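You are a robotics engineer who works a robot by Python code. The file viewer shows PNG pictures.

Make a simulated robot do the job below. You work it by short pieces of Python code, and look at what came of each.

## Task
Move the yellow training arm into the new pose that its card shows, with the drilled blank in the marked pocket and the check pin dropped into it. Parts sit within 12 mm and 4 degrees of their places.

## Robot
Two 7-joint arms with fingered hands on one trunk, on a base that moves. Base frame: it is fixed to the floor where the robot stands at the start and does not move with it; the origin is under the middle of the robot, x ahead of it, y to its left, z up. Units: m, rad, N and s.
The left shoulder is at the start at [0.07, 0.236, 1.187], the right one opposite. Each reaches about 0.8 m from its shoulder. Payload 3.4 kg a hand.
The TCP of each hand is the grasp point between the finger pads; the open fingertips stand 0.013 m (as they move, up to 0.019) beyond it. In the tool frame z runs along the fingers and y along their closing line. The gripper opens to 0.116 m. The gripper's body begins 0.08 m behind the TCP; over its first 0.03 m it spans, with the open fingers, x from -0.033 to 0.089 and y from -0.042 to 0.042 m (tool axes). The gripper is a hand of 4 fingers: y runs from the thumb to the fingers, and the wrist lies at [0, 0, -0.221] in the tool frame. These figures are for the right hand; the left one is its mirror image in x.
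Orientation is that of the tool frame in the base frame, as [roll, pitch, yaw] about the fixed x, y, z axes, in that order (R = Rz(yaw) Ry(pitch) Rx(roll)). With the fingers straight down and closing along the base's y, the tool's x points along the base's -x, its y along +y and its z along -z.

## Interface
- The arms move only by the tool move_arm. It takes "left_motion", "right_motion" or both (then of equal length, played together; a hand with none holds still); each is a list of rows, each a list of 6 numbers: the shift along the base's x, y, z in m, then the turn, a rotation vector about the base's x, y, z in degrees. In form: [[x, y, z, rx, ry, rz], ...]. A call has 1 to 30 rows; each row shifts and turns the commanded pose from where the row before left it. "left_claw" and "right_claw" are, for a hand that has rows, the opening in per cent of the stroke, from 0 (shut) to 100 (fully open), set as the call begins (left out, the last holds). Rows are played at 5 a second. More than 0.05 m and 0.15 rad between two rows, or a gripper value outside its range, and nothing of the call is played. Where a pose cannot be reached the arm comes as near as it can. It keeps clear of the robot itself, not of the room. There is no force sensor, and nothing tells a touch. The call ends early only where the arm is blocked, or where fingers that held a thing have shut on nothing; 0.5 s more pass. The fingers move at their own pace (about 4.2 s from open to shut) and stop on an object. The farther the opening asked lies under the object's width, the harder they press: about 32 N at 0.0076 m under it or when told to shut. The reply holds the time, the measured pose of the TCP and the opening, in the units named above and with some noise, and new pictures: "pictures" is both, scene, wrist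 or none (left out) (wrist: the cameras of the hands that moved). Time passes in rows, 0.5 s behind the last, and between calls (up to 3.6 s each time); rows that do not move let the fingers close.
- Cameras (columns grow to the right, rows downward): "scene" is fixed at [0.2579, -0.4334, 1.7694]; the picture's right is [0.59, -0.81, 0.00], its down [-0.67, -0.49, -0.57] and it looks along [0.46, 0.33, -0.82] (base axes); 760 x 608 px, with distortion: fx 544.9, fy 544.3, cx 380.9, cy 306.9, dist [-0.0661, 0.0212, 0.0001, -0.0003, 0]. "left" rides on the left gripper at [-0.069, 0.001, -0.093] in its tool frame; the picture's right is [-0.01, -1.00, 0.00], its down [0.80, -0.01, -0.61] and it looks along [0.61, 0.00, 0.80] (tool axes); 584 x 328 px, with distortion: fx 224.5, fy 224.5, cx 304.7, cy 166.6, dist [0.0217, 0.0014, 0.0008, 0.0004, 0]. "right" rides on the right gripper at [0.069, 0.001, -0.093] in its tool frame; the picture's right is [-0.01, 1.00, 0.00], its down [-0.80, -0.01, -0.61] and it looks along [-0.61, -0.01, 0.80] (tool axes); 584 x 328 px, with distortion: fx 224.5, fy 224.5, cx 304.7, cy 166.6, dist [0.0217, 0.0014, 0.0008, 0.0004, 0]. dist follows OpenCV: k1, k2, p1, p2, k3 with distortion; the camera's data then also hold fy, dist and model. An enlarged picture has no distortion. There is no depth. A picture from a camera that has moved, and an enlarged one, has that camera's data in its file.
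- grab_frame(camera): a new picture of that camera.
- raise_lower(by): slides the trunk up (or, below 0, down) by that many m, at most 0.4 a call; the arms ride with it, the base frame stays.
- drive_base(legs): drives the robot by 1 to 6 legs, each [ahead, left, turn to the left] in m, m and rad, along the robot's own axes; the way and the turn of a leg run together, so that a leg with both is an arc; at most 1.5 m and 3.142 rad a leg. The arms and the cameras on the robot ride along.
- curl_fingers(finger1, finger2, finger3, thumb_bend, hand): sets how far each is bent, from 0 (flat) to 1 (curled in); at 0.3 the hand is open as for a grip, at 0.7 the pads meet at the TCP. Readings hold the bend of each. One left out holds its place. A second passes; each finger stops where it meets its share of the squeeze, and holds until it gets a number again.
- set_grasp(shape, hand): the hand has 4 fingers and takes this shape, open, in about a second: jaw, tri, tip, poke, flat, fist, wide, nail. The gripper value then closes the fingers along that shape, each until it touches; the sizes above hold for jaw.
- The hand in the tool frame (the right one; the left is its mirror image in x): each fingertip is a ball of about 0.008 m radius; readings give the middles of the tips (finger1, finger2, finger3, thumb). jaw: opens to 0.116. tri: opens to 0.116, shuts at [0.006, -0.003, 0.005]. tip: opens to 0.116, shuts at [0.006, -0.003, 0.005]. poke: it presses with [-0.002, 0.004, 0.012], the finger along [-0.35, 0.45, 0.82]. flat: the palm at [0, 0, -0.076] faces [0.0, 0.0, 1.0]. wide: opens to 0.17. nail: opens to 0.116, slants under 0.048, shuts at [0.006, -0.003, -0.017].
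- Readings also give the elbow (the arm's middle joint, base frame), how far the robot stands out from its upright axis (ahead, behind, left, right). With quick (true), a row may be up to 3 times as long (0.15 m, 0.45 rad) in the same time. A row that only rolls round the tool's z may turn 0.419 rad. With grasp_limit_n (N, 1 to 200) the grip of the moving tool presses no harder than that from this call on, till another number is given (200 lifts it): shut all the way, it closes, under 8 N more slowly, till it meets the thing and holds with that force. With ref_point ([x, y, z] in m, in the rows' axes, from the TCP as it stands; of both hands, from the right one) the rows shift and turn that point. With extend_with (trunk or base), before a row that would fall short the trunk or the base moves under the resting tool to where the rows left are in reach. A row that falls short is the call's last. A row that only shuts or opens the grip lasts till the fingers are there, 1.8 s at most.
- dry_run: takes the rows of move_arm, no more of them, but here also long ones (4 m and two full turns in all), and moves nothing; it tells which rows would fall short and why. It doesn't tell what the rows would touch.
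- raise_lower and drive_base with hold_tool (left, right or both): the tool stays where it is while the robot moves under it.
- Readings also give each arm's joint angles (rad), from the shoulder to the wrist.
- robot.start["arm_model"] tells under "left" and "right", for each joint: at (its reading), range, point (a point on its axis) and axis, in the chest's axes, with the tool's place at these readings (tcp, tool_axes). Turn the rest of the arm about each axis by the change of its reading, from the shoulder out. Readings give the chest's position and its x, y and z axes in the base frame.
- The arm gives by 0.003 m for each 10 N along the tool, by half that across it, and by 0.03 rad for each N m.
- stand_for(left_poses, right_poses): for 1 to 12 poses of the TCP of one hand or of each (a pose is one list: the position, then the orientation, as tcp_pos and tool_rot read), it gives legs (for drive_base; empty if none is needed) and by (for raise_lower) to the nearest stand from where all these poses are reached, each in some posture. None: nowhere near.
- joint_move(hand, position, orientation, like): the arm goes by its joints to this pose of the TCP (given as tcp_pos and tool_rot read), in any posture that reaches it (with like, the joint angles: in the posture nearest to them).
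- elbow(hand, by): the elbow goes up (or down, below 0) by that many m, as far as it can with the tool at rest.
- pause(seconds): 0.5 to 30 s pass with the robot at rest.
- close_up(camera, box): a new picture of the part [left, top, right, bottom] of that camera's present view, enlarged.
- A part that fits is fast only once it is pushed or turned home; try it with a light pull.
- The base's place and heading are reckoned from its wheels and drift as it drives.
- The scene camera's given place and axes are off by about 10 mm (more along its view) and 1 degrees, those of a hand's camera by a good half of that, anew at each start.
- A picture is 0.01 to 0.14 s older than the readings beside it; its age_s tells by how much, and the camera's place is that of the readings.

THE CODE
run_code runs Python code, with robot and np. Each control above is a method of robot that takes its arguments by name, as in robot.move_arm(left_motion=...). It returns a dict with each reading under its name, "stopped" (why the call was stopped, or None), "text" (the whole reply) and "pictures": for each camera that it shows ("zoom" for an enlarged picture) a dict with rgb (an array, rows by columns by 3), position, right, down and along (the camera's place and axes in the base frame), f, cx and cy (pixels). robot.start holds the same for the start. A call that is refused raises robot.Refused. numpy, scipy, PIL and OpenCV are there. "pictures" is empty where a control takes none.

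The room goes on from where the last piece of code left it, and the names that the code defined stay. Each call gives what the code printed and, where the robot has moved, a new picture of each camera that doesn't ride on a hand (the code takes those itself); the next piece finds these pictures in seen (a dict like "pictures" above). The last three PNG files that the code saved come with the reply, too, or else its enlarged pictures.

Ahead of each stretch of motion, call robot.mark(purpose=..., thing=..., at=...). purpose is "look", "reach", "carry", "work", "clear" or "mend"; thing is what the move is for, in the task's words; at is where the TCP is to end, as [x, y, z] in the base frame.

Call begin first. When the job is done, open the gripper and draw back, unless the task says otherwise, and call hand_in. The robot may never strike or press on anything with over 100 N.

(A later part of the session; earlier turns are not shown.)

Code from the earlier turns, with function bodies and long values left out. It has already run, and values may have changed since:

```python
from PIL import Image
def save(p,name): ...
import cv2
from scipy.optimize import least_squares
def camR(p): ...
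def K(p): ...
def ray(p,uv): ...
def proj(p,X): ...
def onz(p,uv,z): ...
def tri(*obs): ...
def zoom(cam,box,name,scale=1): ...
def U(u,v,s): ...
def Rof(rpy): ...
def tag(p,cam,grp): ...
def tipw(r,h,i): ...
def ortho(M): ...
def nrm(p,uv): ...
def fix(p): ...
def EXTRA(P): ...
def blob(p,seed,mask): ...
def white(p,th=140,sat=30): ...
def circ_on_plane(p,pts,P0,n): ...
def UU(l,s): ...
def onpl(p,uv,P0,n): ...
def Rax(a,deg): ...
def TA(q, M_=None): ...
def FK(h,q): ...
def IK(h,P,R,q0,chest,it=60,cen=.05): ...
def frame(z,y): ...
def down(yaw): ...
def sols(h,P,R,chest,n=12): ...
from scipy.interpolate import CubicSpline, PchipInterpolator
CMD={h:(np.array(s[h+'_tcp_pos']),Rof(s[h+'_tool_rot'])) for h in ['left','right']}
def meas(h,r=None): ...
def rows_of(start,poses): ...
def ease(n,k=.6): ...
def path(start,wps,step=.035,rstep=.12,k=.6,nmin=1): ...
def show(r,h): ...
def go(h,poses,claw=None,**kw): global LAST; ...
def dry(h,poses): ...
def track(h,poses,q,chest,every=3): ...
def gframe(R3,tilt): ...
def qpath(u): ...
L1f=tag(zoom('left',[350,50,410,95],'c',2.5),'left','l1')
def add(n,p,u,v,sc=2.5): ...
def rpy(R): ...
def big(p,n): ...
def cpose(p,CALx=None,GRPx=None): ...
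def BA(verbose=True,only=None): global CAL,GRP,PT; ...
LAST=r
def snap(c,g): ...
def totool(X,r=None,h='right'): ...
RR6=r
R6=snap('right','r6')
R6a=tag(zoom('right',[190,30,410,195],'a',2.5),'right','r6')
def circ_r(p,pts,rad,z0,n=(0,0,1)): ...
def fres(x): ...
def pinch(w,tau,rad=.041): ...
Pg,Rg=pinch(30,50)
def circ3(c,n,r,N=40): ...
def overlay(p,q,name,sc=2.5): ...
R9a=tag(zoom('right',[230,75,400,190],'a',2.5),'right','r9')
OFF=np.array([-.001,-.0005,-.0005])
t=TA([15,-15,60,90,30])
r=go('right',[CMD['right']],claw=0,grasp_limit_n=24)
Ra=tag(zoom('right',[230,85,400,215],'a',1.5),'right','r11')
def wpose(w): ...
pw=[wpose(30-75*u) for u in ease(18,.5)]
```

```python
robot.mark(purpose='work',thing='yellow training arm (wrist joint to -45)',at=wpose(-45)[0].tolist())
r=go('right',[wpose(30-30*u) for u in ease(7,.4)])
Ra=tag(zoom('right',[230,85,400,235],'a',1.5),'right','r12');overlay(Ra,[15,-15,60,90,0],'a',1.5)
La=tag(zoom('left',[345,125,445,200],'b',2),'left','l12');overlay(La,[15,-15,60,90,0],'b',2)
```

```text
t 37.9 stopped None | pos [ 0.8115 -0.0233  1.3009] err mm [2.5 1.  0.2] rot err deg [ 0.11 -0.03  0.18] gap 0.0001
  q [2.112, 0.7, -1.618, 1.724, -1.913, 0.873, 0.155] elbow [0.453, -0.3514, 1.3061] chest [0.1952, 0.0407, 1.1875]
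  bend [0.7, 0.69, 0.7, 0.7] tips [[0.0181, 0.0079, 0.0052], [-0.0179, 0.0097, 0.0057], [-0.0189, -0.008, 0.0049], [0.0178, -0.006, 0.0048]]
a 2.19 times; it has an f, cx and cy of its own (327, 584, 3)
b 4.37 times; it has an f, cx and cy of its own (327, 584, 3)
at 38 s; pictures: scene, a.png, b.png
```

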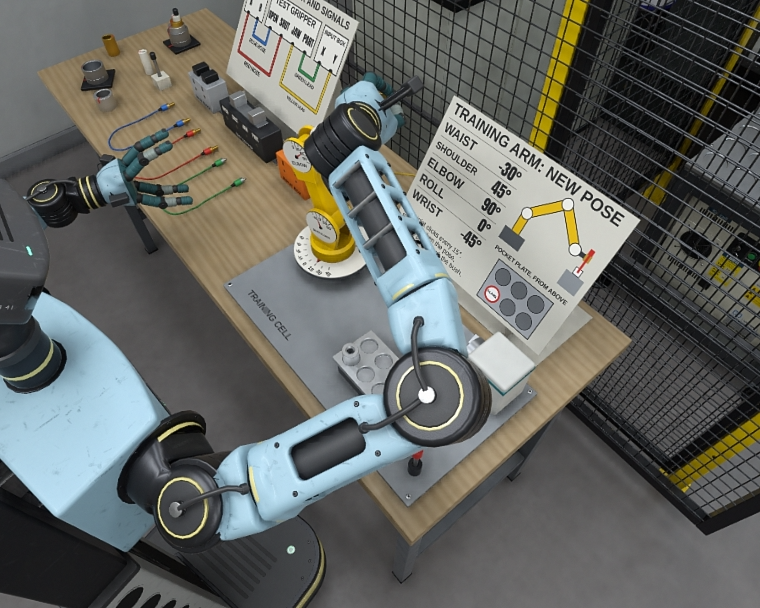

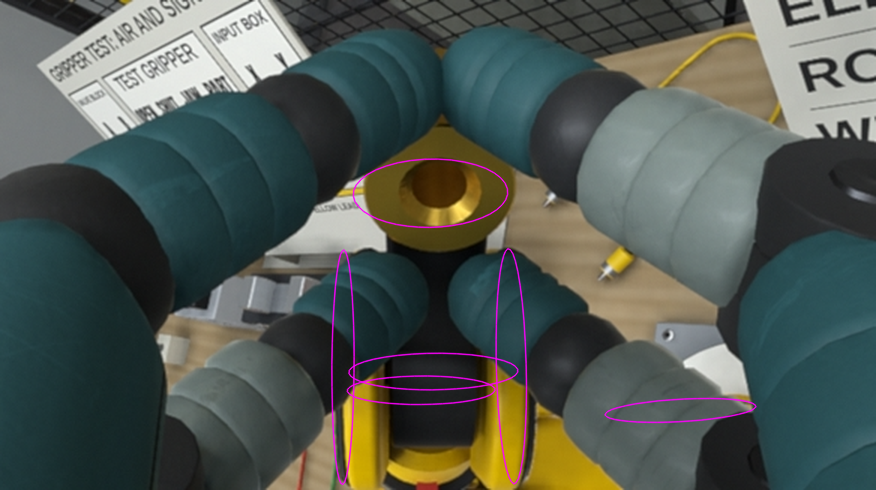

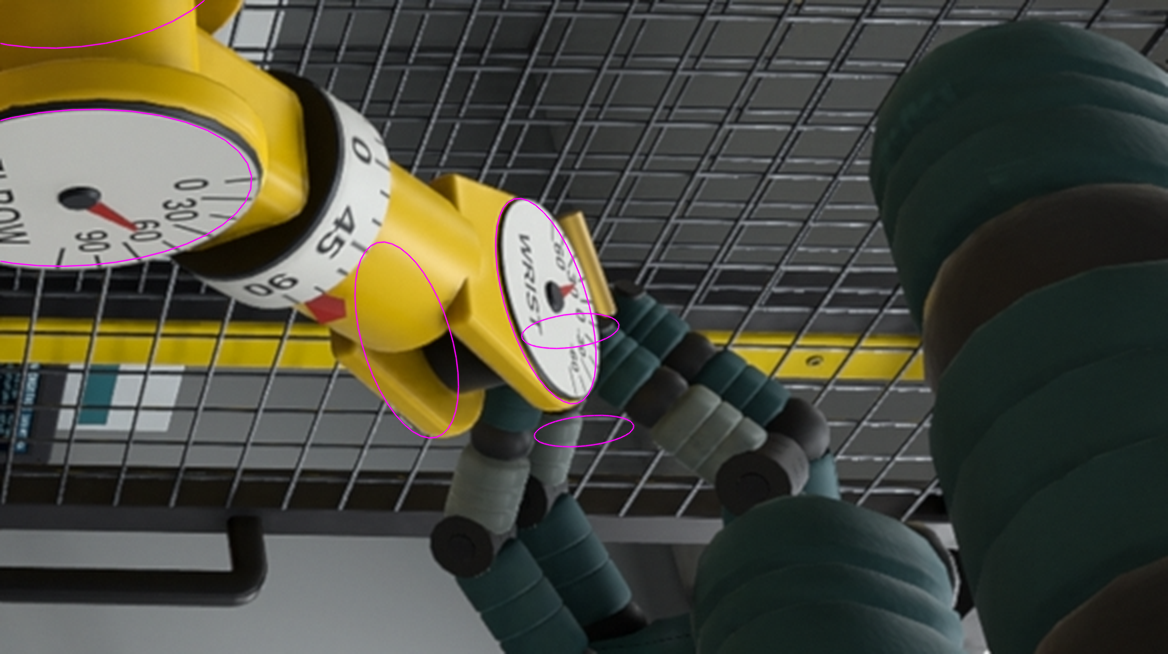

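```python
P6,R6_=meas('right',RR6)
for nm,uv in [('tip',(718,395)),('dip',(555,485))]:
    print(nm,totool(onpl(R6a,U(*uv,2.5),P6+.019*R6_[:,0],R6_[:,0]),RR6))
for nm,uv in [('pip',(378,335)),('pip2',(895,325))]:
    print(nm,totool(onpl(R6,U(*uv,2),P6+.019*R6_[:,0],R6_[:,0]),RR6))
def sd_parts(X):
    x,y,z=X.T
    def ext(*a):
        a=np.array(a);return np.linalg.norm(np.maximum(a,0),axis=0)+np.minimum(a.max(0),0)
    return np.array([ext(abs(x)-.007,abs(y)-.008,abs(z-.025)-.025),ext(abs(x)-.014,np.hypot(y,z-.055)-.012),ext(np.hypot(x,z)-.026,abs(abs(y)-.014)-.004)])
def closeon(beta,d,e,sl=38):
    b=np.radians(beta);zt=np.array([np.cos(b),0,-np.sin(b)]);xt=np.array([np.sin(b),0,np.cos(b)])
    s_=np.linspace(0,.045,46)
    for y0 in np.arange(.03,.0079,-.0002):
        X=d*xt+e*zt+np.array([0,y0,0])+np.outer(s_,-zt*np.cos(np.radians(sl))+np.array([0,np.sin(np.radians(sl)),0]))
        D=sd_parts(X)-(.008+s_*.03)
        if D.min()<0:
            i,j=np.unravel_index(D.argmin(),D.shape);return '%4.1f %s%2d'%(y0*1000,'LBC'[i],j)
    return '  shut  '
es=np.arange(-.03,.025,.004);print('          ','  '.join('%8.0f'%(e*1000) for e in es))
for d in [.038,.042]:
  for beta in [0,10,20,30,40,50]:
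    print(d,'%4d'%beta,' |'.join(closeon(beta,d,e) for e in es))
```

```text
tip [ 0.019  -0.0072  0.0071]
dip [ 0.019  -0.0196 -0.0102]
pip [ 0.019  -0.0393 -0.0354]
pip2 [ 0.019   0.0402 -0.0336]
                -30       -26       -22       -18       -14       -10        -6        -2         2         6        10        14        18        22
0.038    0   shut   |  shut   |  shut   | 8.2 B 0 |11.8 L 0 |15.4 L 0 |15.8 L 0 |15.8 L 0 |15.8 L 0 |15.8 L 0 |15.4 L 0 |12.6 L 3 | 9.8 L 8 |  shut  
0.038   10   shut   |12.6 B 0 |14.4 B 0 |14.8 L 0 |15.8 L 0 |15.8 L 0 |15.8 L 0 |15.8 L 0 |15.8 L 0 |13.8 L 1 |10.8 L 6 | 8.0 L11 |  shut   |  shut  
0.038   20 17.6 B 0 |17.0 B 0 |16.0 B 0 |15.8 L 0 |15.8 L 0 |15.8 L 0 |15.8 L 0 |14.8 L 0 |12.0 L 4 | 9.0 L 9 |  shut   |  shut   |  shut   |  shut  
0.038   30 18.6 B 0 |17.8 B 0 |16.6 B 0 |15.8 L 0 |15.8 L 0 |15.2 L 0 |12.6 L 2 | 9.6 L 7 |  shut   |  shut   |  shut   |  shut   |  shut   |  shut  
0.038   40 18.8 B 0 |17.6 B 0 |16.0 B 0 |15.0 L 0 |12.6 L 2 | 9.6 L 7 |  shut   |  shut   |  shut   |  shut   |  shut   |  shut   |  shut   |  shut  
0.038   50 18.4 B 0 |16.8 B 0 |14.4 B 1 |11.4 B 6 | 8.6 B11 |  shut   |  shut   |  shut   |  shut   |  shut   |  shut   |  shut   |  shut   |  shut  
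0.042    0   shut   |  shut   |  shut   |13.6 B 0 |15.0 B 0 |15.4 L 0 |15.8 L 0 |15.8 L 0 |15.8 L 0 |15.8 L 0 |15.4 L 0 |15.0 B 0 |13.6 B 0 |10.8 B 5
0.042   10   shut   |16.2 B 0 |17.4 B 0 |17.0 B 0 |16.4 B 0 |16.0 B 0 |15.8 L 0 |15.8 L 0 |15.6 L 0 |13.4 B 0 |11.8 B 1 | 8.8 B 6 |  shut   |  shut  
0.042   20 19.2 B 0 |18.8 B 0 |18.2 B 0 |17.6 B 0 |16.8 B 0 |15.8 L 0 |15.8 L 0 |13.8 L 1 |11.2 B 1 | 8.2 B 6 |  shut   |  shut   |  shut   |  shut  
0.042   30 19.6 B 0 |19.0 B 0 |18.4 B 0 |17.4 B 0 |16.2 B 0 |14.6 B 0 |12.2 B 1 | 9.2 B 6 |  shut   |  shut   |  shut   |  shut   |  shut   |  shut  
0.042   40 19.6 B 0 |19.0 B 0 |18.0 B 0 |16.4 B 0 |14.0 B 2 |11.0 B 7 | 8.2 B12 |  shut   |  shut   |  shut   |  shut   |  shut   |  shut   |  shut  
0.042   50 19.2 B 0 |18.0 B 0 |15.4 B 2 |12.4 B 7 | 9.6 B12 |  shut   |  shut   |  shut   |  shut   |  shut   |  shut   |  shut   |  shut   |  shut
at 38 s; pictures: none, as the robot has not moved
```

```python
def hook(w,beta,de=0,d=.040,q=(15,-15,60,90)):
    t=TA([*q,w]);R=gframe(t['R3'],w+beta);e=np.interp(beta,[10,20,30,40,50],[.0125,.005,-.002,-.009,-.0145])+de
    return t['W']+R@[d+.019,0,e-.005]+OFF,R
Ph,Rh=hook(30,25,.002)
robot.mark(purpose='mend',thing='yellow training arm (end link, deeper grip)',at=Ph.tolist())
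r=go('right',[CMD['right']],claw=28)
r=go('right',path(CMD['right'],[(Ph,Rh)],nmin=5))
print([t['R4'].T@(tipw(r,'right',i)-t['W']) for i in range(4)])
r=go('right',[CMD['right']],claw=0,grasp_limit_n=200)
print([t['R4'].T@(tipw(r,'right',i)-t['W']) for i in range(4)])
Ra=tag(zoom('right',[230,85,400,235],'a',1.5),'right','r13');overlay(Ra,[15,-15,60,90,30],'a',1.5)
La=tag(zoom('left',[345,125,445,200],'b',2),'left','l13')
```

```text
t 38.6 stopped None | pos [ 0.8115 -0.0235  1.3012] err mm [2.5 0.8 0.5] rot err deg [ 0.11 -0.03  0.18] gap 0.0323
  q [2.112, 0.7, -1.618, 1.724, -1.911, 0.873, 0.154] elbow [0.453, -0.3514, 1.3061] chest [0.1953, 0.0407, 1.1875]
  bend [0.59, 0.59, 0.59, 0.59] tips [[0.0192, 0.0239, 0.0049], [-0.019, 0.0242, 0.005], [-0.0189, -0.0244, 0.0048], [0.0185, -0.0244, 0.0046]]
t 40.4 stopped None | pos [ 0.8539 -0.0064  1.2847] err mm [3.4 0.2 1.5] rot err deg [0.05 0.08 0.09] gap 0.0322
  q [1.958, 0.463, -1.449, 1.119, -1.288, 1.031, -0.613] elbow [0.4989, -0.296, 1.2891] chest [0.1955, 0.0407, 1.1875]
  bend [0.59, 0.59, 0.59, 0.59] tips [[0.0192, 0.0239, 0.0049], [-0.019, 0.0242, 0.005], [-0.0189, -0.0244, 0.0048], [0.0185, -0.0244, 0.0046]]
[array([ 0.0378, -0.0235,  0.0714]), array([ 0.0216, -0.0238,  0.0368]), array([0.0215, 0.0248, 0.037 ]), array([0.0372, 0.0248, 0.0709])]
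t 42.2 stopped None | pos [ 0.8548 -0.005   1.2829] err mm [ 4.3  1.6 -0.3] rot err deg [0.05 0.08 0.09] gap 0.0001
  q [1.957, 0.461, -1.45, 1.121, -1.29, 1.028, -0.611] elbow [0.4989, -0.296, 1.2891] chest [0.1965, 0.0413, 1.1883]
  bend [0.71, 0.7, 0.72, 0.72] tips [[0.0195, 0.006, 0.0042], [-0.0193, 0.0077, 0.0042], [-0.019, -0.0033, 0.004], [0.0178, -0.0046, 0.0045]]
[array([ 0.0392, -0.0059,  0.0705]), array([ 0.0227, -0.0076,  0.0353]), array([0.0226, 0.0034, 0.0357]), array([0.0387, 0.0047, 0.0688])]
a 2.19 times; it has an f, cx and cy of its own (327, 584, 3)
b 4.37 times; it has an f, cx and cy of its own (327, 584, 3)
at 42 s; pictures: scene, a.png, b.png
```

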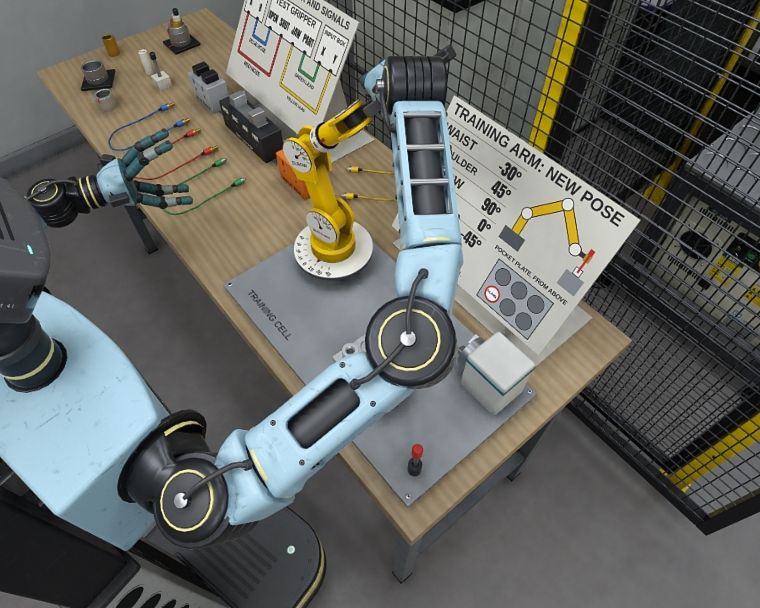

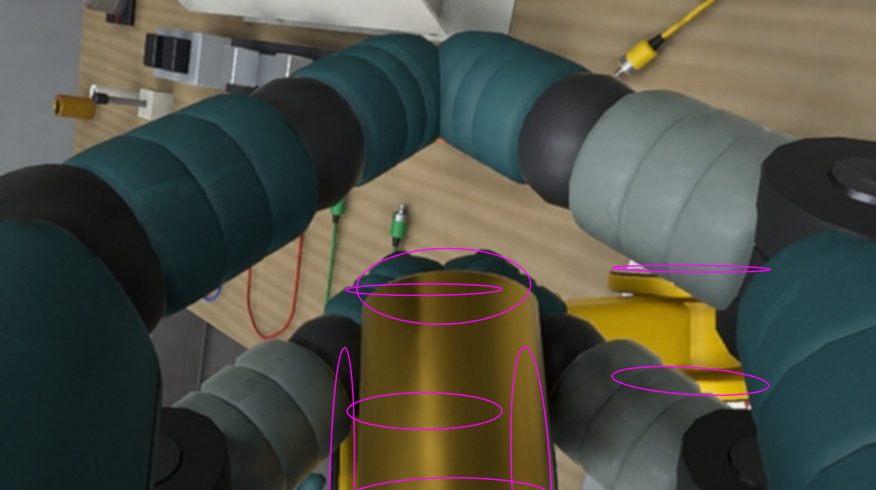

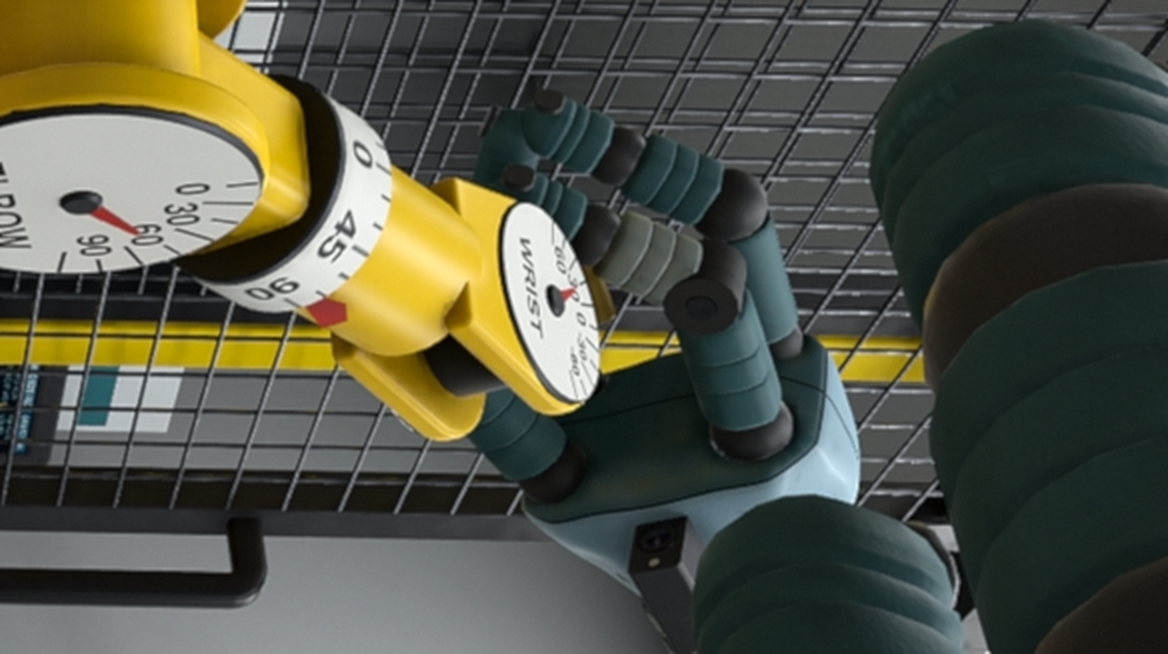

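```python
def hk(w,de=0): return hook(w,25+22*(30-w)/75,de)
robot.mark(purpose='work',thing='yellow training arm (wrist joint to -45)',at=hk(-45)[0].tolist())
r=go('right',[hk(30-22*u) for u in ease(6,.3)])
Ra=tag(zoom('right',[230,85,400,265],'a',1.5),'right','r14');overlay(Ra,[15,-15,60,90,15],'a',1.5)
La=tag(zoom('left',[345,125,445,200],'b',2),'left','l14');overlay(La,[15,-15,60,90,15],'b',2)
```

```text
t 44.0 stopped None | pos [ 0.8358 -0.0174  1.2953] err mm [1.4 0.3 1. ] rot err deg [-0.02  0.13  0.08] gap 0.0001
  q [2.086, 0.623, -1.62, 1.51, -1.639, 0.829, -0.136] elbow [0.4674, -0.3354, 1.3023] chest [0.1954, 0.0407, 1.1851]
  bend [0.71, 0.7, 0.71, 0.72] tips [[0.019, 0.0079, 0.0046], [-0.0188, 0.0082, 0.0053], [-0.0196, -0.0051, 0.0052], [0.0181, -0.006, 0.0044]]
a 1.83 times; it has an f, cx and cy of its own (327, 584, 3)
b 4.37 times; it has an f, cx and cy of its own (327, 584, 3)
at 44 s; pictures: scene, a.png, b.png
```

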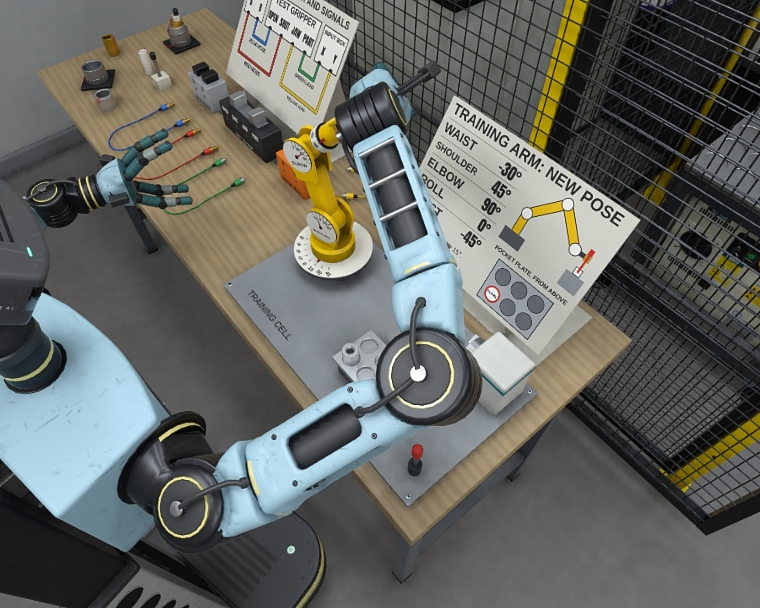

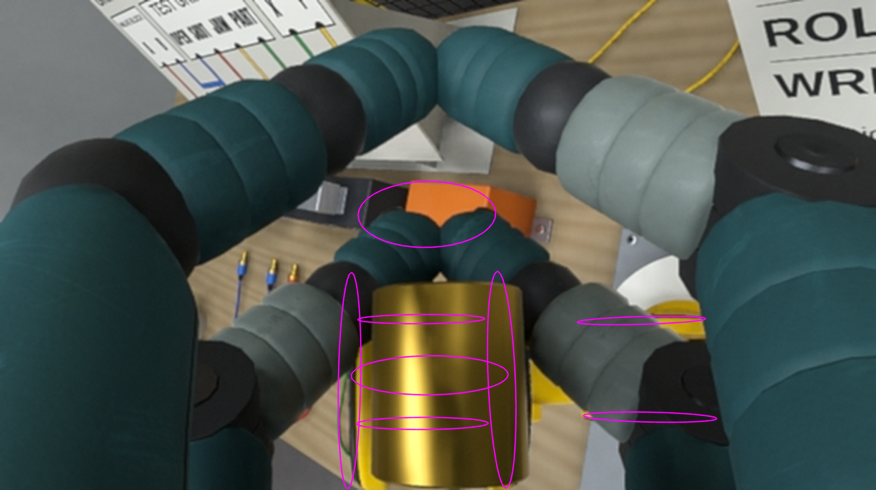

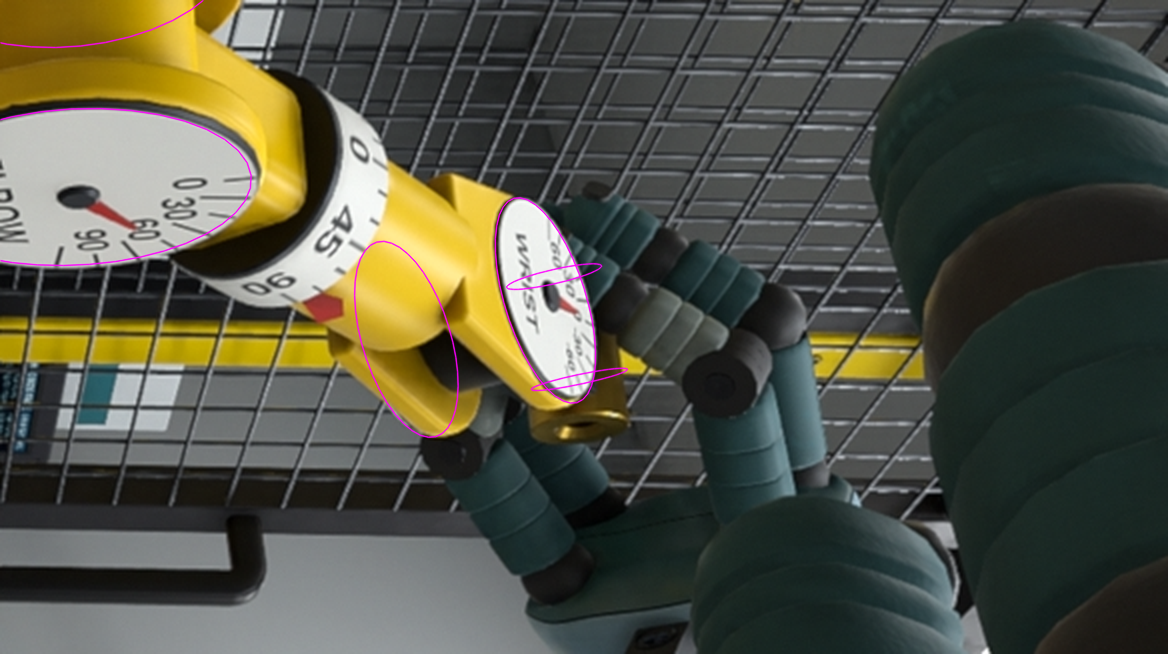

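```python
pw=[hk(8-49*u) for u in ease(13,.4)]
r=go('right',pw)
Ra=tag(zoom('right',[230,105,400,320],'a',1.5),'right','r15');overlay(Ra,[15,-15,60,90,-45],'a',1.5)
La=tag(zoom('left',[345,135,445,210],'b',2),'left','l15');overlay(La,[15,-15,60,90,-45],'b',2)
```

```text
t 47.0 stopped None | pos [ 0.7931 -0.0226  1.301 ] err mm [ 2.1  2.1 -0. ] rot err deg [ 0.06 -0.06  0.11] gap 0.0001
  q [2.15, 0.588, -1.765, 1.963, -2.604, 1.237, 0.82] elbow [0.4671, -0.3291, 1.3143] chest [0.1966, 0.0412, 1.1859]
  bend [0.71, 0.69, 0.71, 0.72] tips [[0.019, 0.0079, 0.0046], [-0.0192, 0.0093, 0.0051], [-0.0196, -0.0051, 0.0052], [0.0181, -0.006, 0.0044]]
a 1.54 times; it has an f, cx and cy of its own (327, 584, 3)
b 4.37 times; it has an f, cx and cy of its own (327, 584, 3)
at 47 s; pictures: scene, a.png, b.png
```

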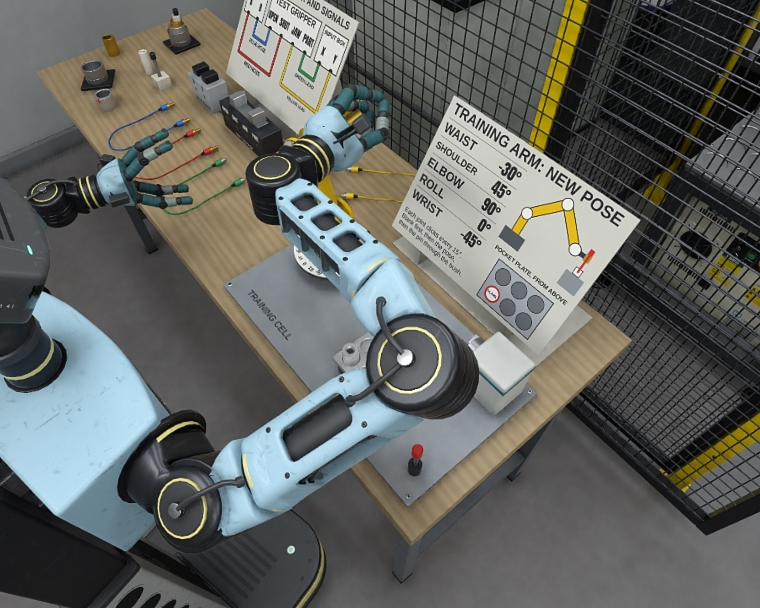

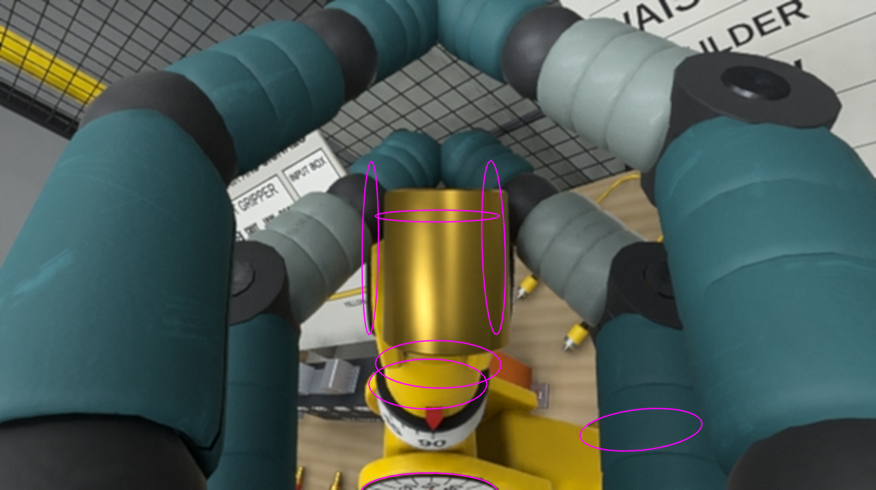

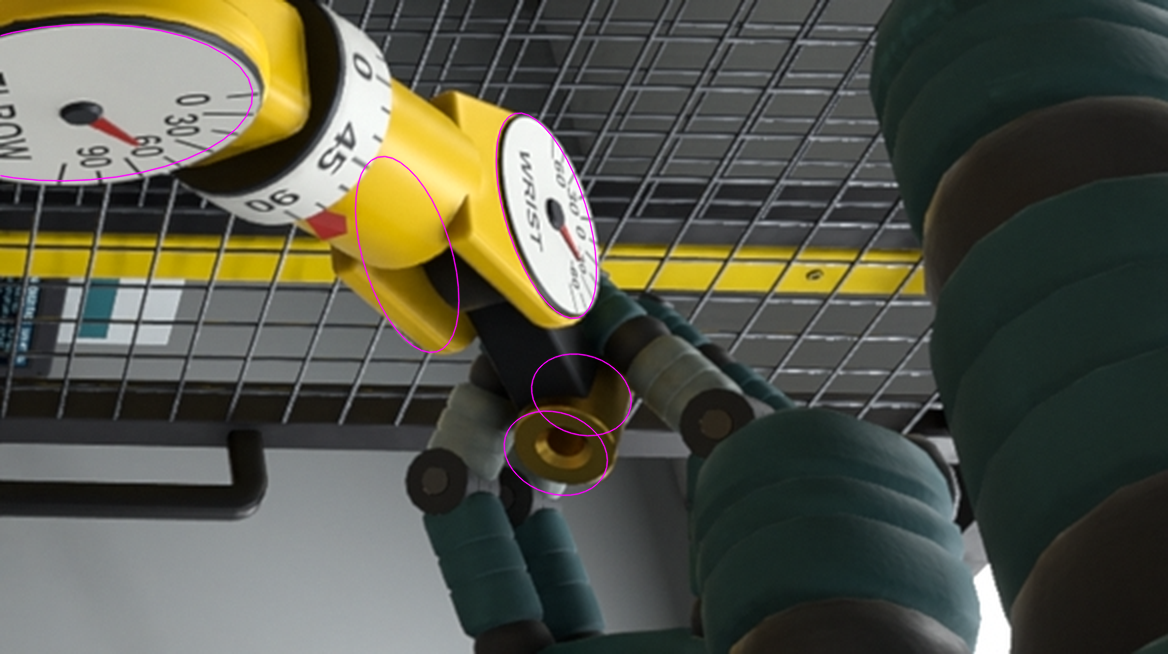

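```python
def wfit(p,uv,q=(15,-15,60,90)):
    def f(x):
        t=TA([*q,x[0]]);return proj(fix(p),t['T']-.014*t['R4'][:,0])[0]-uv
    s_=least_squares(f,[-40]);return s_.x,s_.fun
print(wfit(La,np.array(U(563,445,2))))
r=go('right',[hk(-43.5),hk(-46)])
La=tag(zoom('left',[345,135,445,210],'b',2),'left','l16');overlay(La,[15,-15,60,90,-45],'b',2)
```

```text
(array([-38.9206]), array([-0.4425, -0.3154]))
t 47.8 stopped None | pos [ 0.789  -0.0227  1.301 ] err mm [2.5 1.4 0.6] rot err deg [0.06 0.03 0.01] gap 0.0001
  q [2.143, 0.559, -1.777, 1.977, -2.663, 1.316, 0.869] elbow [0.4679, -0.3207, 1.3146] chest [0.1964, 0.0413, 1.186]
  bend [0.71, 0.7, 0.71, 0.72] tips [[0.019, 0.0079, 0.0046], [-0.0192, 0.0093, 0.0051], [-0.0196, -0.0051, 0.0052], [0.0181, -0.006, 0.0044]]
b 4.37 times; it has an f, cx and cy of its own (327, 584, 3)
at 48 s; pictures: scene, b.png
```

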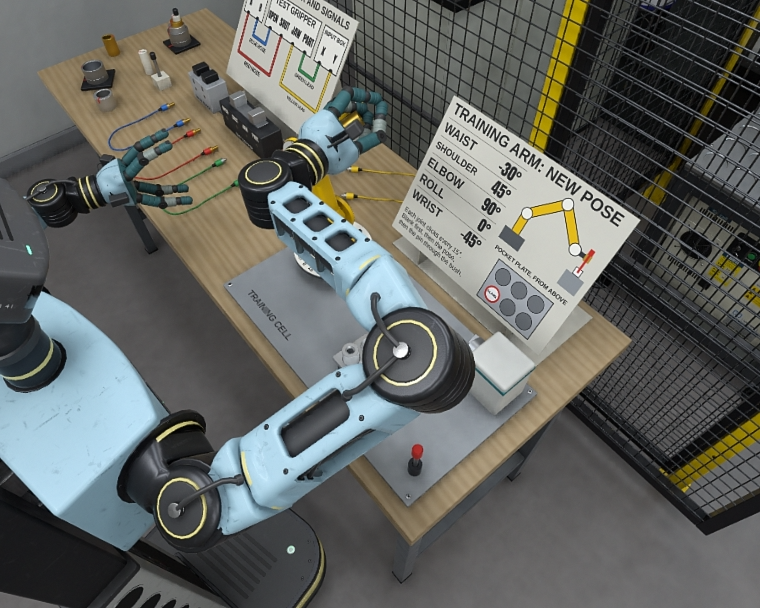

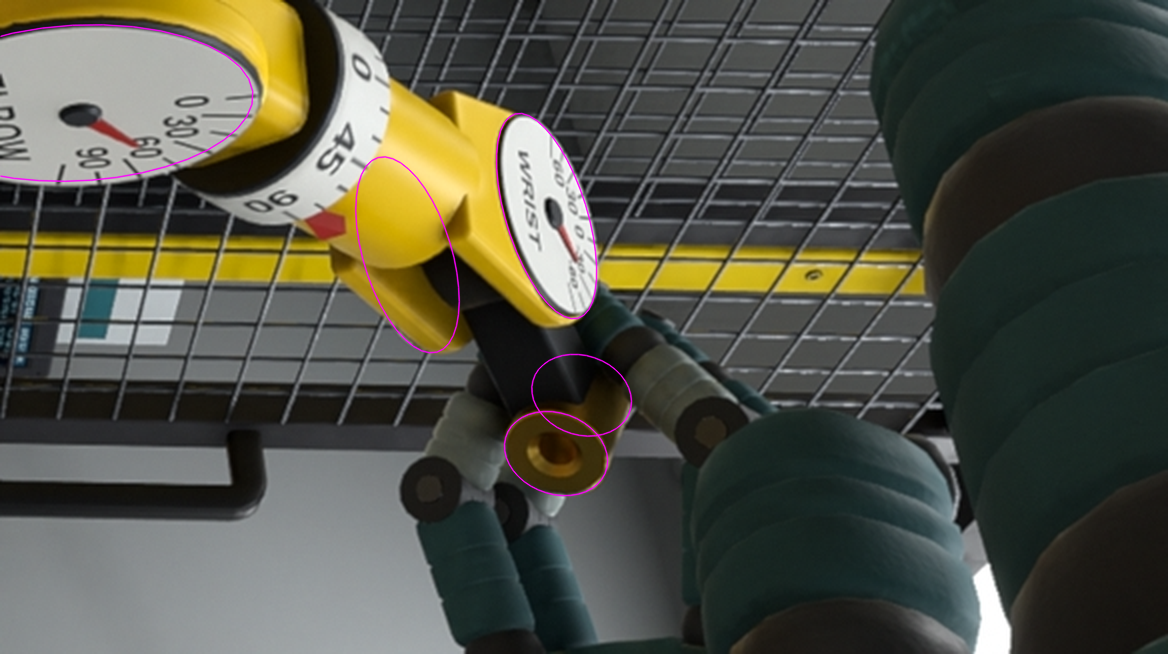

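```python
t=TA([15,-15,60,90,-45])
print([t['R3'].T@(onpl(L1f,U(*uv,2.5),t['W']+.017*t['R3'][:,1],t['R3'][:,1])-t['W']) for uv in [(686,345),(657,122)]])
def fork(q,tilt=0,dz=-.009,dx=.002):
    t=TA(list(q[:4])+[-45]);R=gframe(t['R3'],tilt)
    return t['W']+t['R3']@[dx,0,dz]-.005*R[:,2]+OFF,R
OFF=np.array([-.002,-.001,-.0005])
QW=np.array([[15,-15,60,90],[15,15,60,60],[-15,30,60,15],[-30,30,75,0],[-30,45,90,0]],float)
q=LAST['right_joint angles'];ch=np.array(LAST['chest position'])
allp=[fork(QW[0])]
for a,b in zip(QW,QW[1:]): allp+=[fork(a+(b-a)*u) for u in np.linspace(0,1,7)[1:]]
track('right',allp,q,ch,3);dry('right',allp)
```

```text
[array([-0.0174,  0.017 , -0.0405]), array([ 0.0174,  0.017 , -0.0402])]
0 [0.799 0.024 1.252] [ 2.14  0.35 -1.93  1.88 -2.72  1.37  1.07] 0.0 0.14 [ 0.49 -0.26  1.32]
3 [ 0.799 -0.041  1.227] [ 2.19  0.47 -1.94  1.92 -2.44  1.37  1.21] 0.0 0.42 [ 0.48 -0.29  1.33]
6 [ 0.8   -0.098  1.186] [ 2.12  0.66 -1.85  1.91 -2.21  1.31  1.21] 0.0 0.6 [ 0.47 -0.34  1.3 ]
9 [ 0.746 -0.114  1.16 ] [ 2.15  0.59 -1.79  1.77 -1.74  1.58  1.34] 0.0 0.43 [ 0.47 -0.32  1.32]
12 [ 0.686 -0.111  1.132] [ 2.17  0.63 -1.82  1.72 -1.34  1.62  1.55] 0.0 0.39 [ 0.46 -0.33  1.32]
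15 [ 0.662 -0.094  1.112] [ 2.15  0.72 -1.8   1.83 -1.27  1.51  1.73] 0.0 0.5 [ 0.45 -0.35  1.3 ]
18 [ 0.642 -0.072  1.093] [ 2.07  0.82 -1.75  1.97 -1.27  1.37  1.91] 0.0 0.54 [ 0.45 -0.37  1.28]
21 [ 0.64  -0.074  1.044] [ 1.88  1.07 -1.73  2.24 -1.58  1.08  1.99] 0.0 0.28 [ 0.41 -0.42  1.23]
24 [ 0.645 -0.069  0.999] [ 1.6   1.23 -1.72  2.36 -2.01  0.75  2.09] 0.0 0.15 [ 0.38 -0.44  1.19]
25 every row is in reach
right fingertips at the last pose, as now bent (base frame): [[0.634, -0.071, 0.983], [0.652, -0.05, 1.009], [0.662, -0.06, 1.009], [0.644, -0.079, 0.984]]
at 48 s; pictures: scene
```

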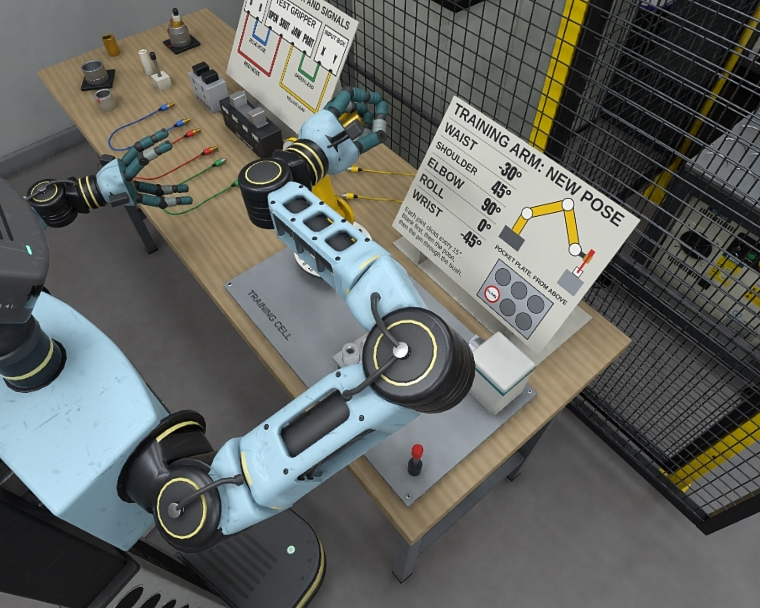

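```python
Pf,Rf=fork(QW[0])
robot.mark(purpose='reach',thing='yellow training arm (forearm fork)',at=Pf.tolist())
r=go('right',[CMD['right']],claw=50)
assert r['right_finger_gap']>.048
r=go('right',path(CMD['right'],[(Pf,Rf)],nmin=6))
print([t['R3'].T@(tipw(r,'right',i)-t['W']) for i in range(4)])
La=tag(zoom('left',[335,130,445,215],'b',2),'left','l17');overlay(La,[15,-15,60,90,-45],'b',2)
Ra=snap('right','r17')
```

```text
t 48.8 stopped None | pos [ 0.7885 -0.023   1.301 ] err mm [2.  1.1 0.6] rot err deg [0.06 0.03 0.13] gap 0.0572
  q [2.143, 0.559, -1.777, 1.977, -2.662, 1.318, 0.869] elbow [0.4679, -0.3207, 1.3146] chest [0.1955, 0.0412, 1.1862]
  bend [0.5, 0.5, 0.5, 0.5] tips [[0.0191, 0.0375, 0.0051], [-0.0193, 0.0373, 0.0051], [-0.0188, -0.0373, 0.0043], [0.0184, -0.0373, 0.0048]]
t 51.1 stopped None | pos [0.7998 0.0237 1.2522] err mm [ 0.9 -0.1  0.1] rot err deg [ 0.02  0.21 -0.06] gap 0.0574
  q [2.033, 0.368, -1.817, 1.873, -2.775, 1.405, 0.974] elbow [0.5013, -0.2697, 1.2993] chest [0.1956, 0.0415, 1.1862]
  bend [0.5, 0.5, 0.5, 0.5] tips [[0.0191, 0.0375, 0.0051], [-0.0193, 0.0373, 0.0051], [-0.0188, -0.0373, 0.0043], [0.0184, -0.0373, 0.0048]]
[array([ 0.0009, -0.0386,  0.0106]), array([ 0.0009, -0.0383, -0.0278]), array([ 0.0003,  0.0363, -0.0273]), array([0.0009, 0.0362, 0.0099])]
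b 3.86 times; it has an f, cx and cy of its own (327, 584, 3)
at 51 s; pictures: scene, b.png, right.png
```

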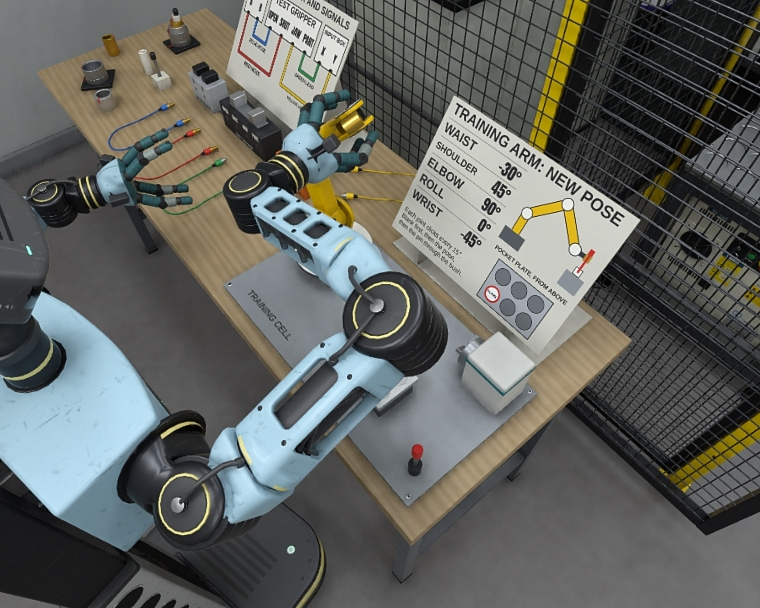

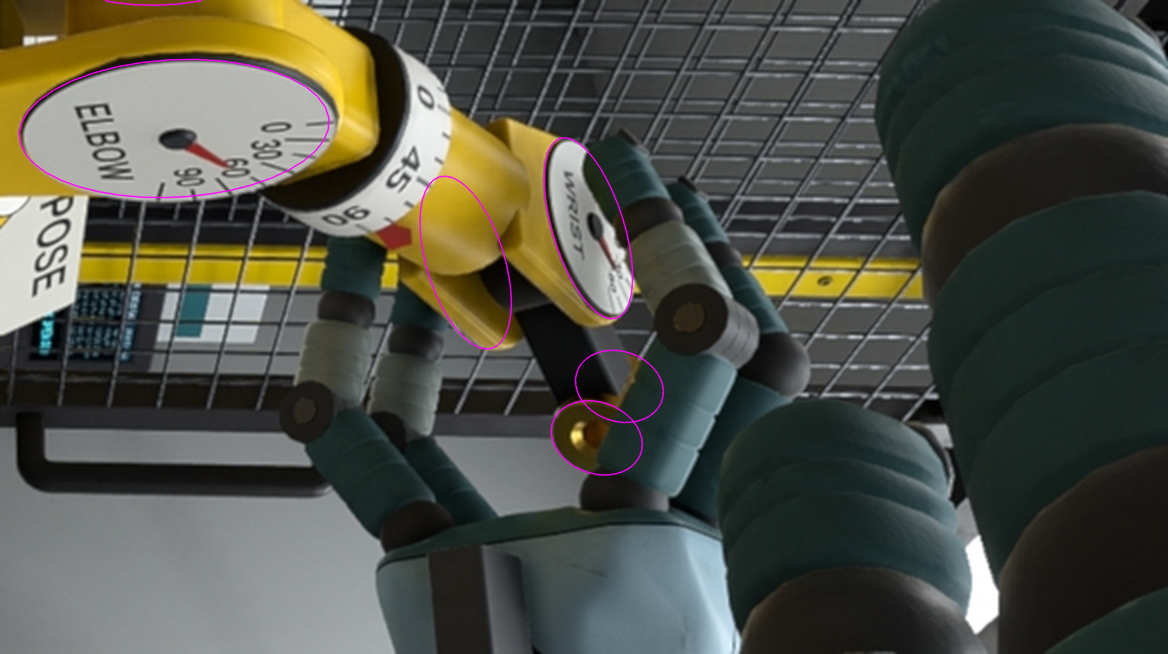

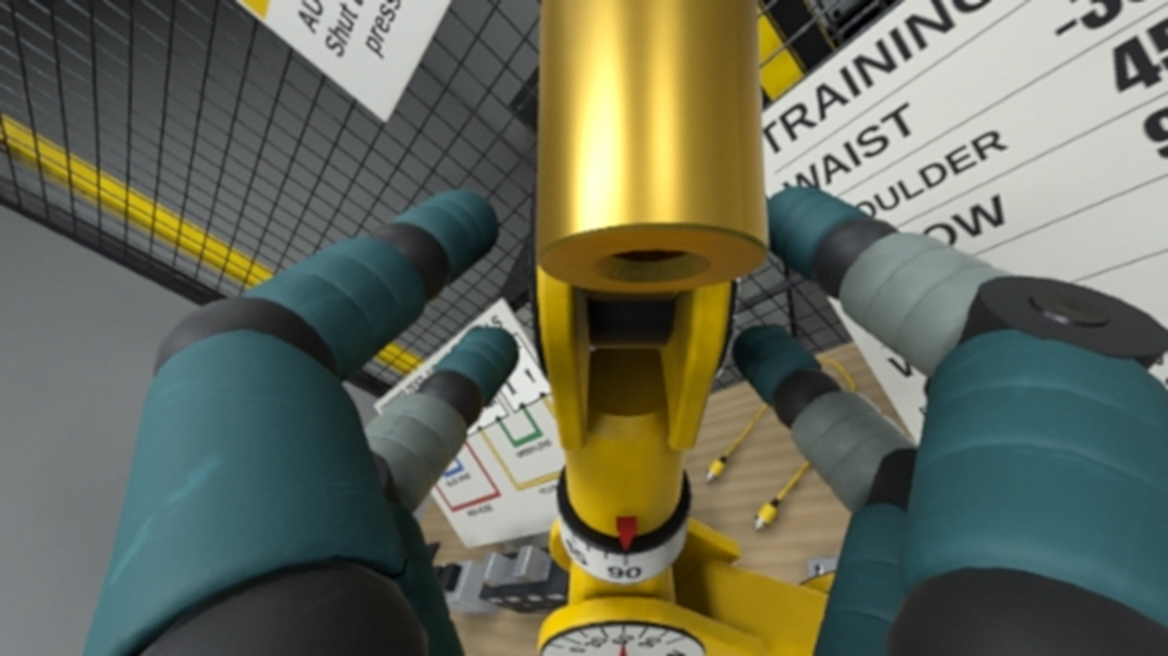

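```python
r=go('right',[CMD['right']],claw=0)
RG=snap('right','r18')
robot.mark(purpose='work',thing='yellow training arm (waist, shoulder, elbow, roll)',at=fork(QW[-1])[0].tolist())
QA=np.array([15,0,60,90.]);QB=np.array([15,15,60,60.])
sp=PchipInterpolator([0,.45,1],np.array([QW[0],[15,0,60,83],QB]))
r=go('right',[fork(sp(u)) for u in ease(12,.5)])
La=tag(zoom('left',[200,110,420,240],'b',2.5),'left','l19');overlay(La,[*QB,-45],'b',2.5)
Ra=snap('right','r19')
```

```text
t 53.4 stopped None | pos [0.8005 0.0225 1.2516] err mm [ 1.6 -1.3 -0.5] rot err deg [-0.04  0.25 -0.1 ] gap 0.0301
  q [2.047, 0.363, -1.827, 1.873, -2.765, 1.403, 0.983] elbow [0.499, -0.273, 1.302] chest [0.1971, 0.0414, 1.1872]
  bend [0.6, 0.6, 0.61, 0.6] tips [[0.019, 0.0238, 0.0052], [-0.0196, 0.0231, 0.0034], [-0.0193, -0.0211, 0.0042], [0.0186, -0.0206, 0.0038]]
t 56.3 stopped None | pos [ 0.8021 -0.0968  1.1868] err mm [2.1 1.  1.2] rot err deg [-0.13  0.2   0.15] gap 0.0305
  q [1.948, 0.668, -1.649, 1.897, -2.29, 1.414, 1.121] elbow [0.4791, -0.3438, 1.2706] chest [0.1951, 0.0405, 1.1865]
  bend [0.6, 0.6, 0.61, 0.6] tips [[0.019, 0.0238, 0.0052], [-0.0196, 0.0231, 0.0034], [-0.0193, -0.0211, 0.0042], [0.0186, -0.0206, 0.0038]]
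b 2.52 times; it has an f, cx and cy of its own (327, 584, 3)
at 56 s; pictures: scene, b.png, right.png
```

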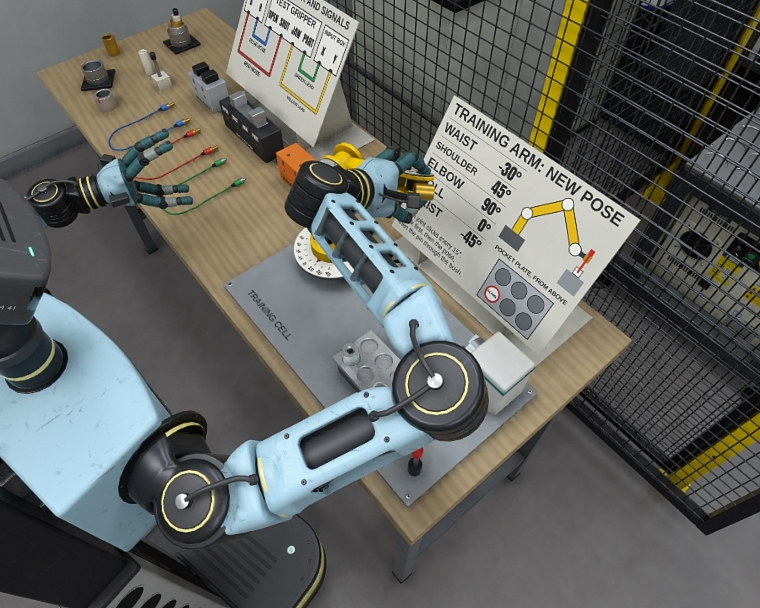

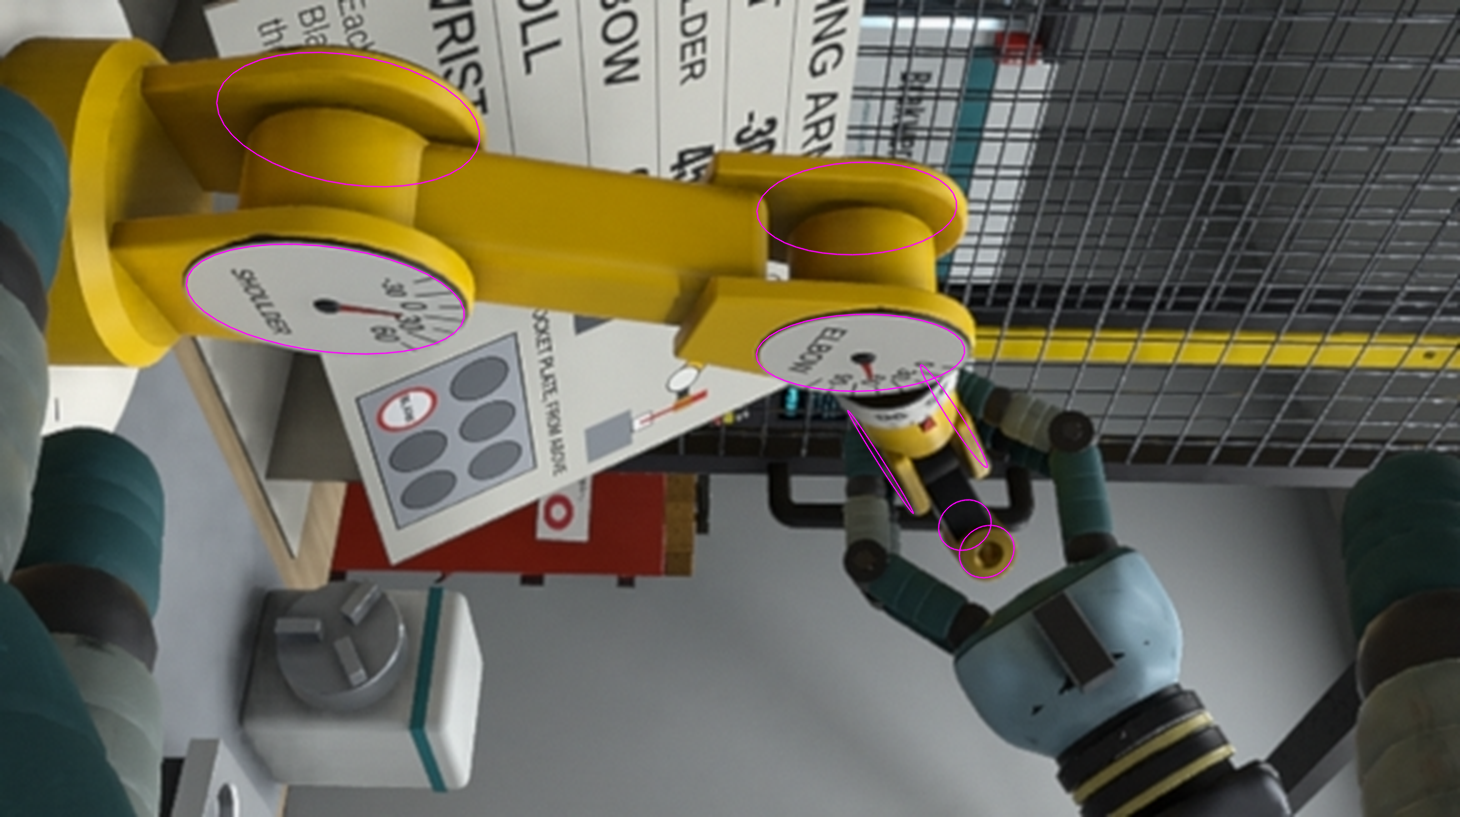

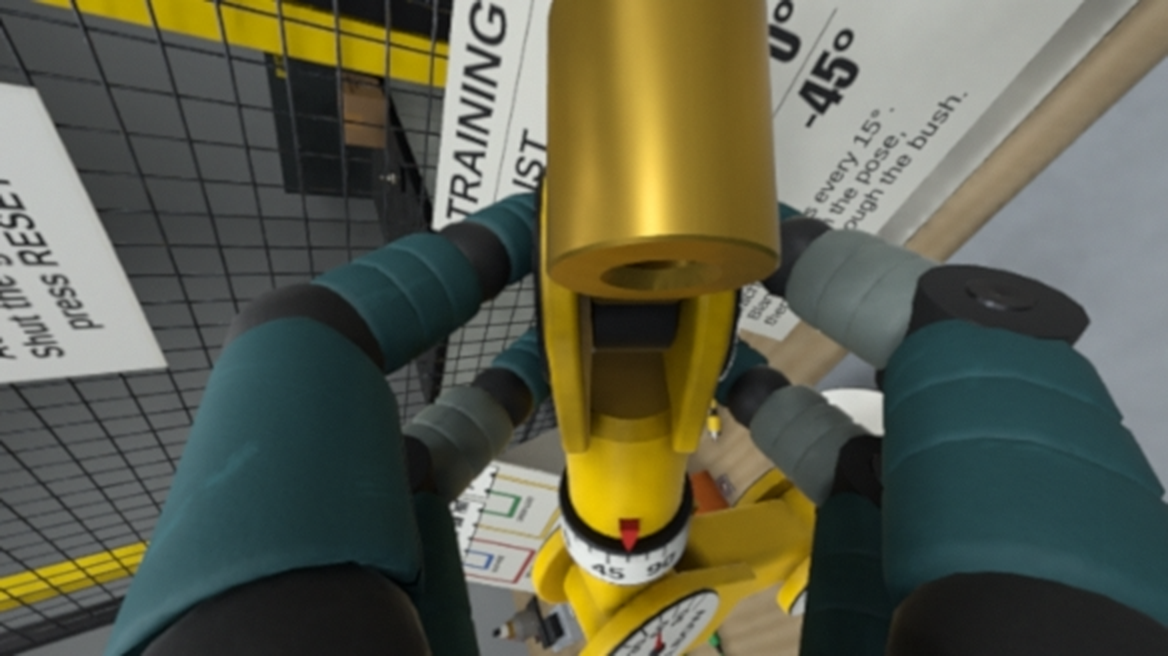

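```python
sp=PchipInterpolator([0,.65,1],QW[1:4])
r=go('right',[fork(sp(u)) for u in ease(22,.5)])
La=tag(zoom('left',[200,115,420,265],'b',2.5),'left','l20');overlay(La,[*QW[3],-45],'b',2.5)
Ra=snap('right','r20')
```

```text
t 61.0 stopped None | pos [ 0.6427 -0.0711  1.0929] err mm [0.8 0.9 0.2] rot err deg [0.11 0.25 0.07] gap 0.0305
  q [1.798, 0.808, -1.442, 1.962, -1.403, 1.534, 1.953] elbow [0.4642, -0.3755, 1.2378] chest [0.1963, 0.0401, 1.1859]
  bend [0.6, 0.6, 0.61, 0.6] tips [[0.0186, 0.0227, 0.0044], [-0.0196, 0.0231, 0.0034], [-0.0193, -0.0211, 0.0042], [0.0186, -0.0206, 0.0038]]
b 2.19 times; it has an f, cx and cy of its own (327, 584, 3)
at 61 s; pictures: scene, b.png, right.png
```

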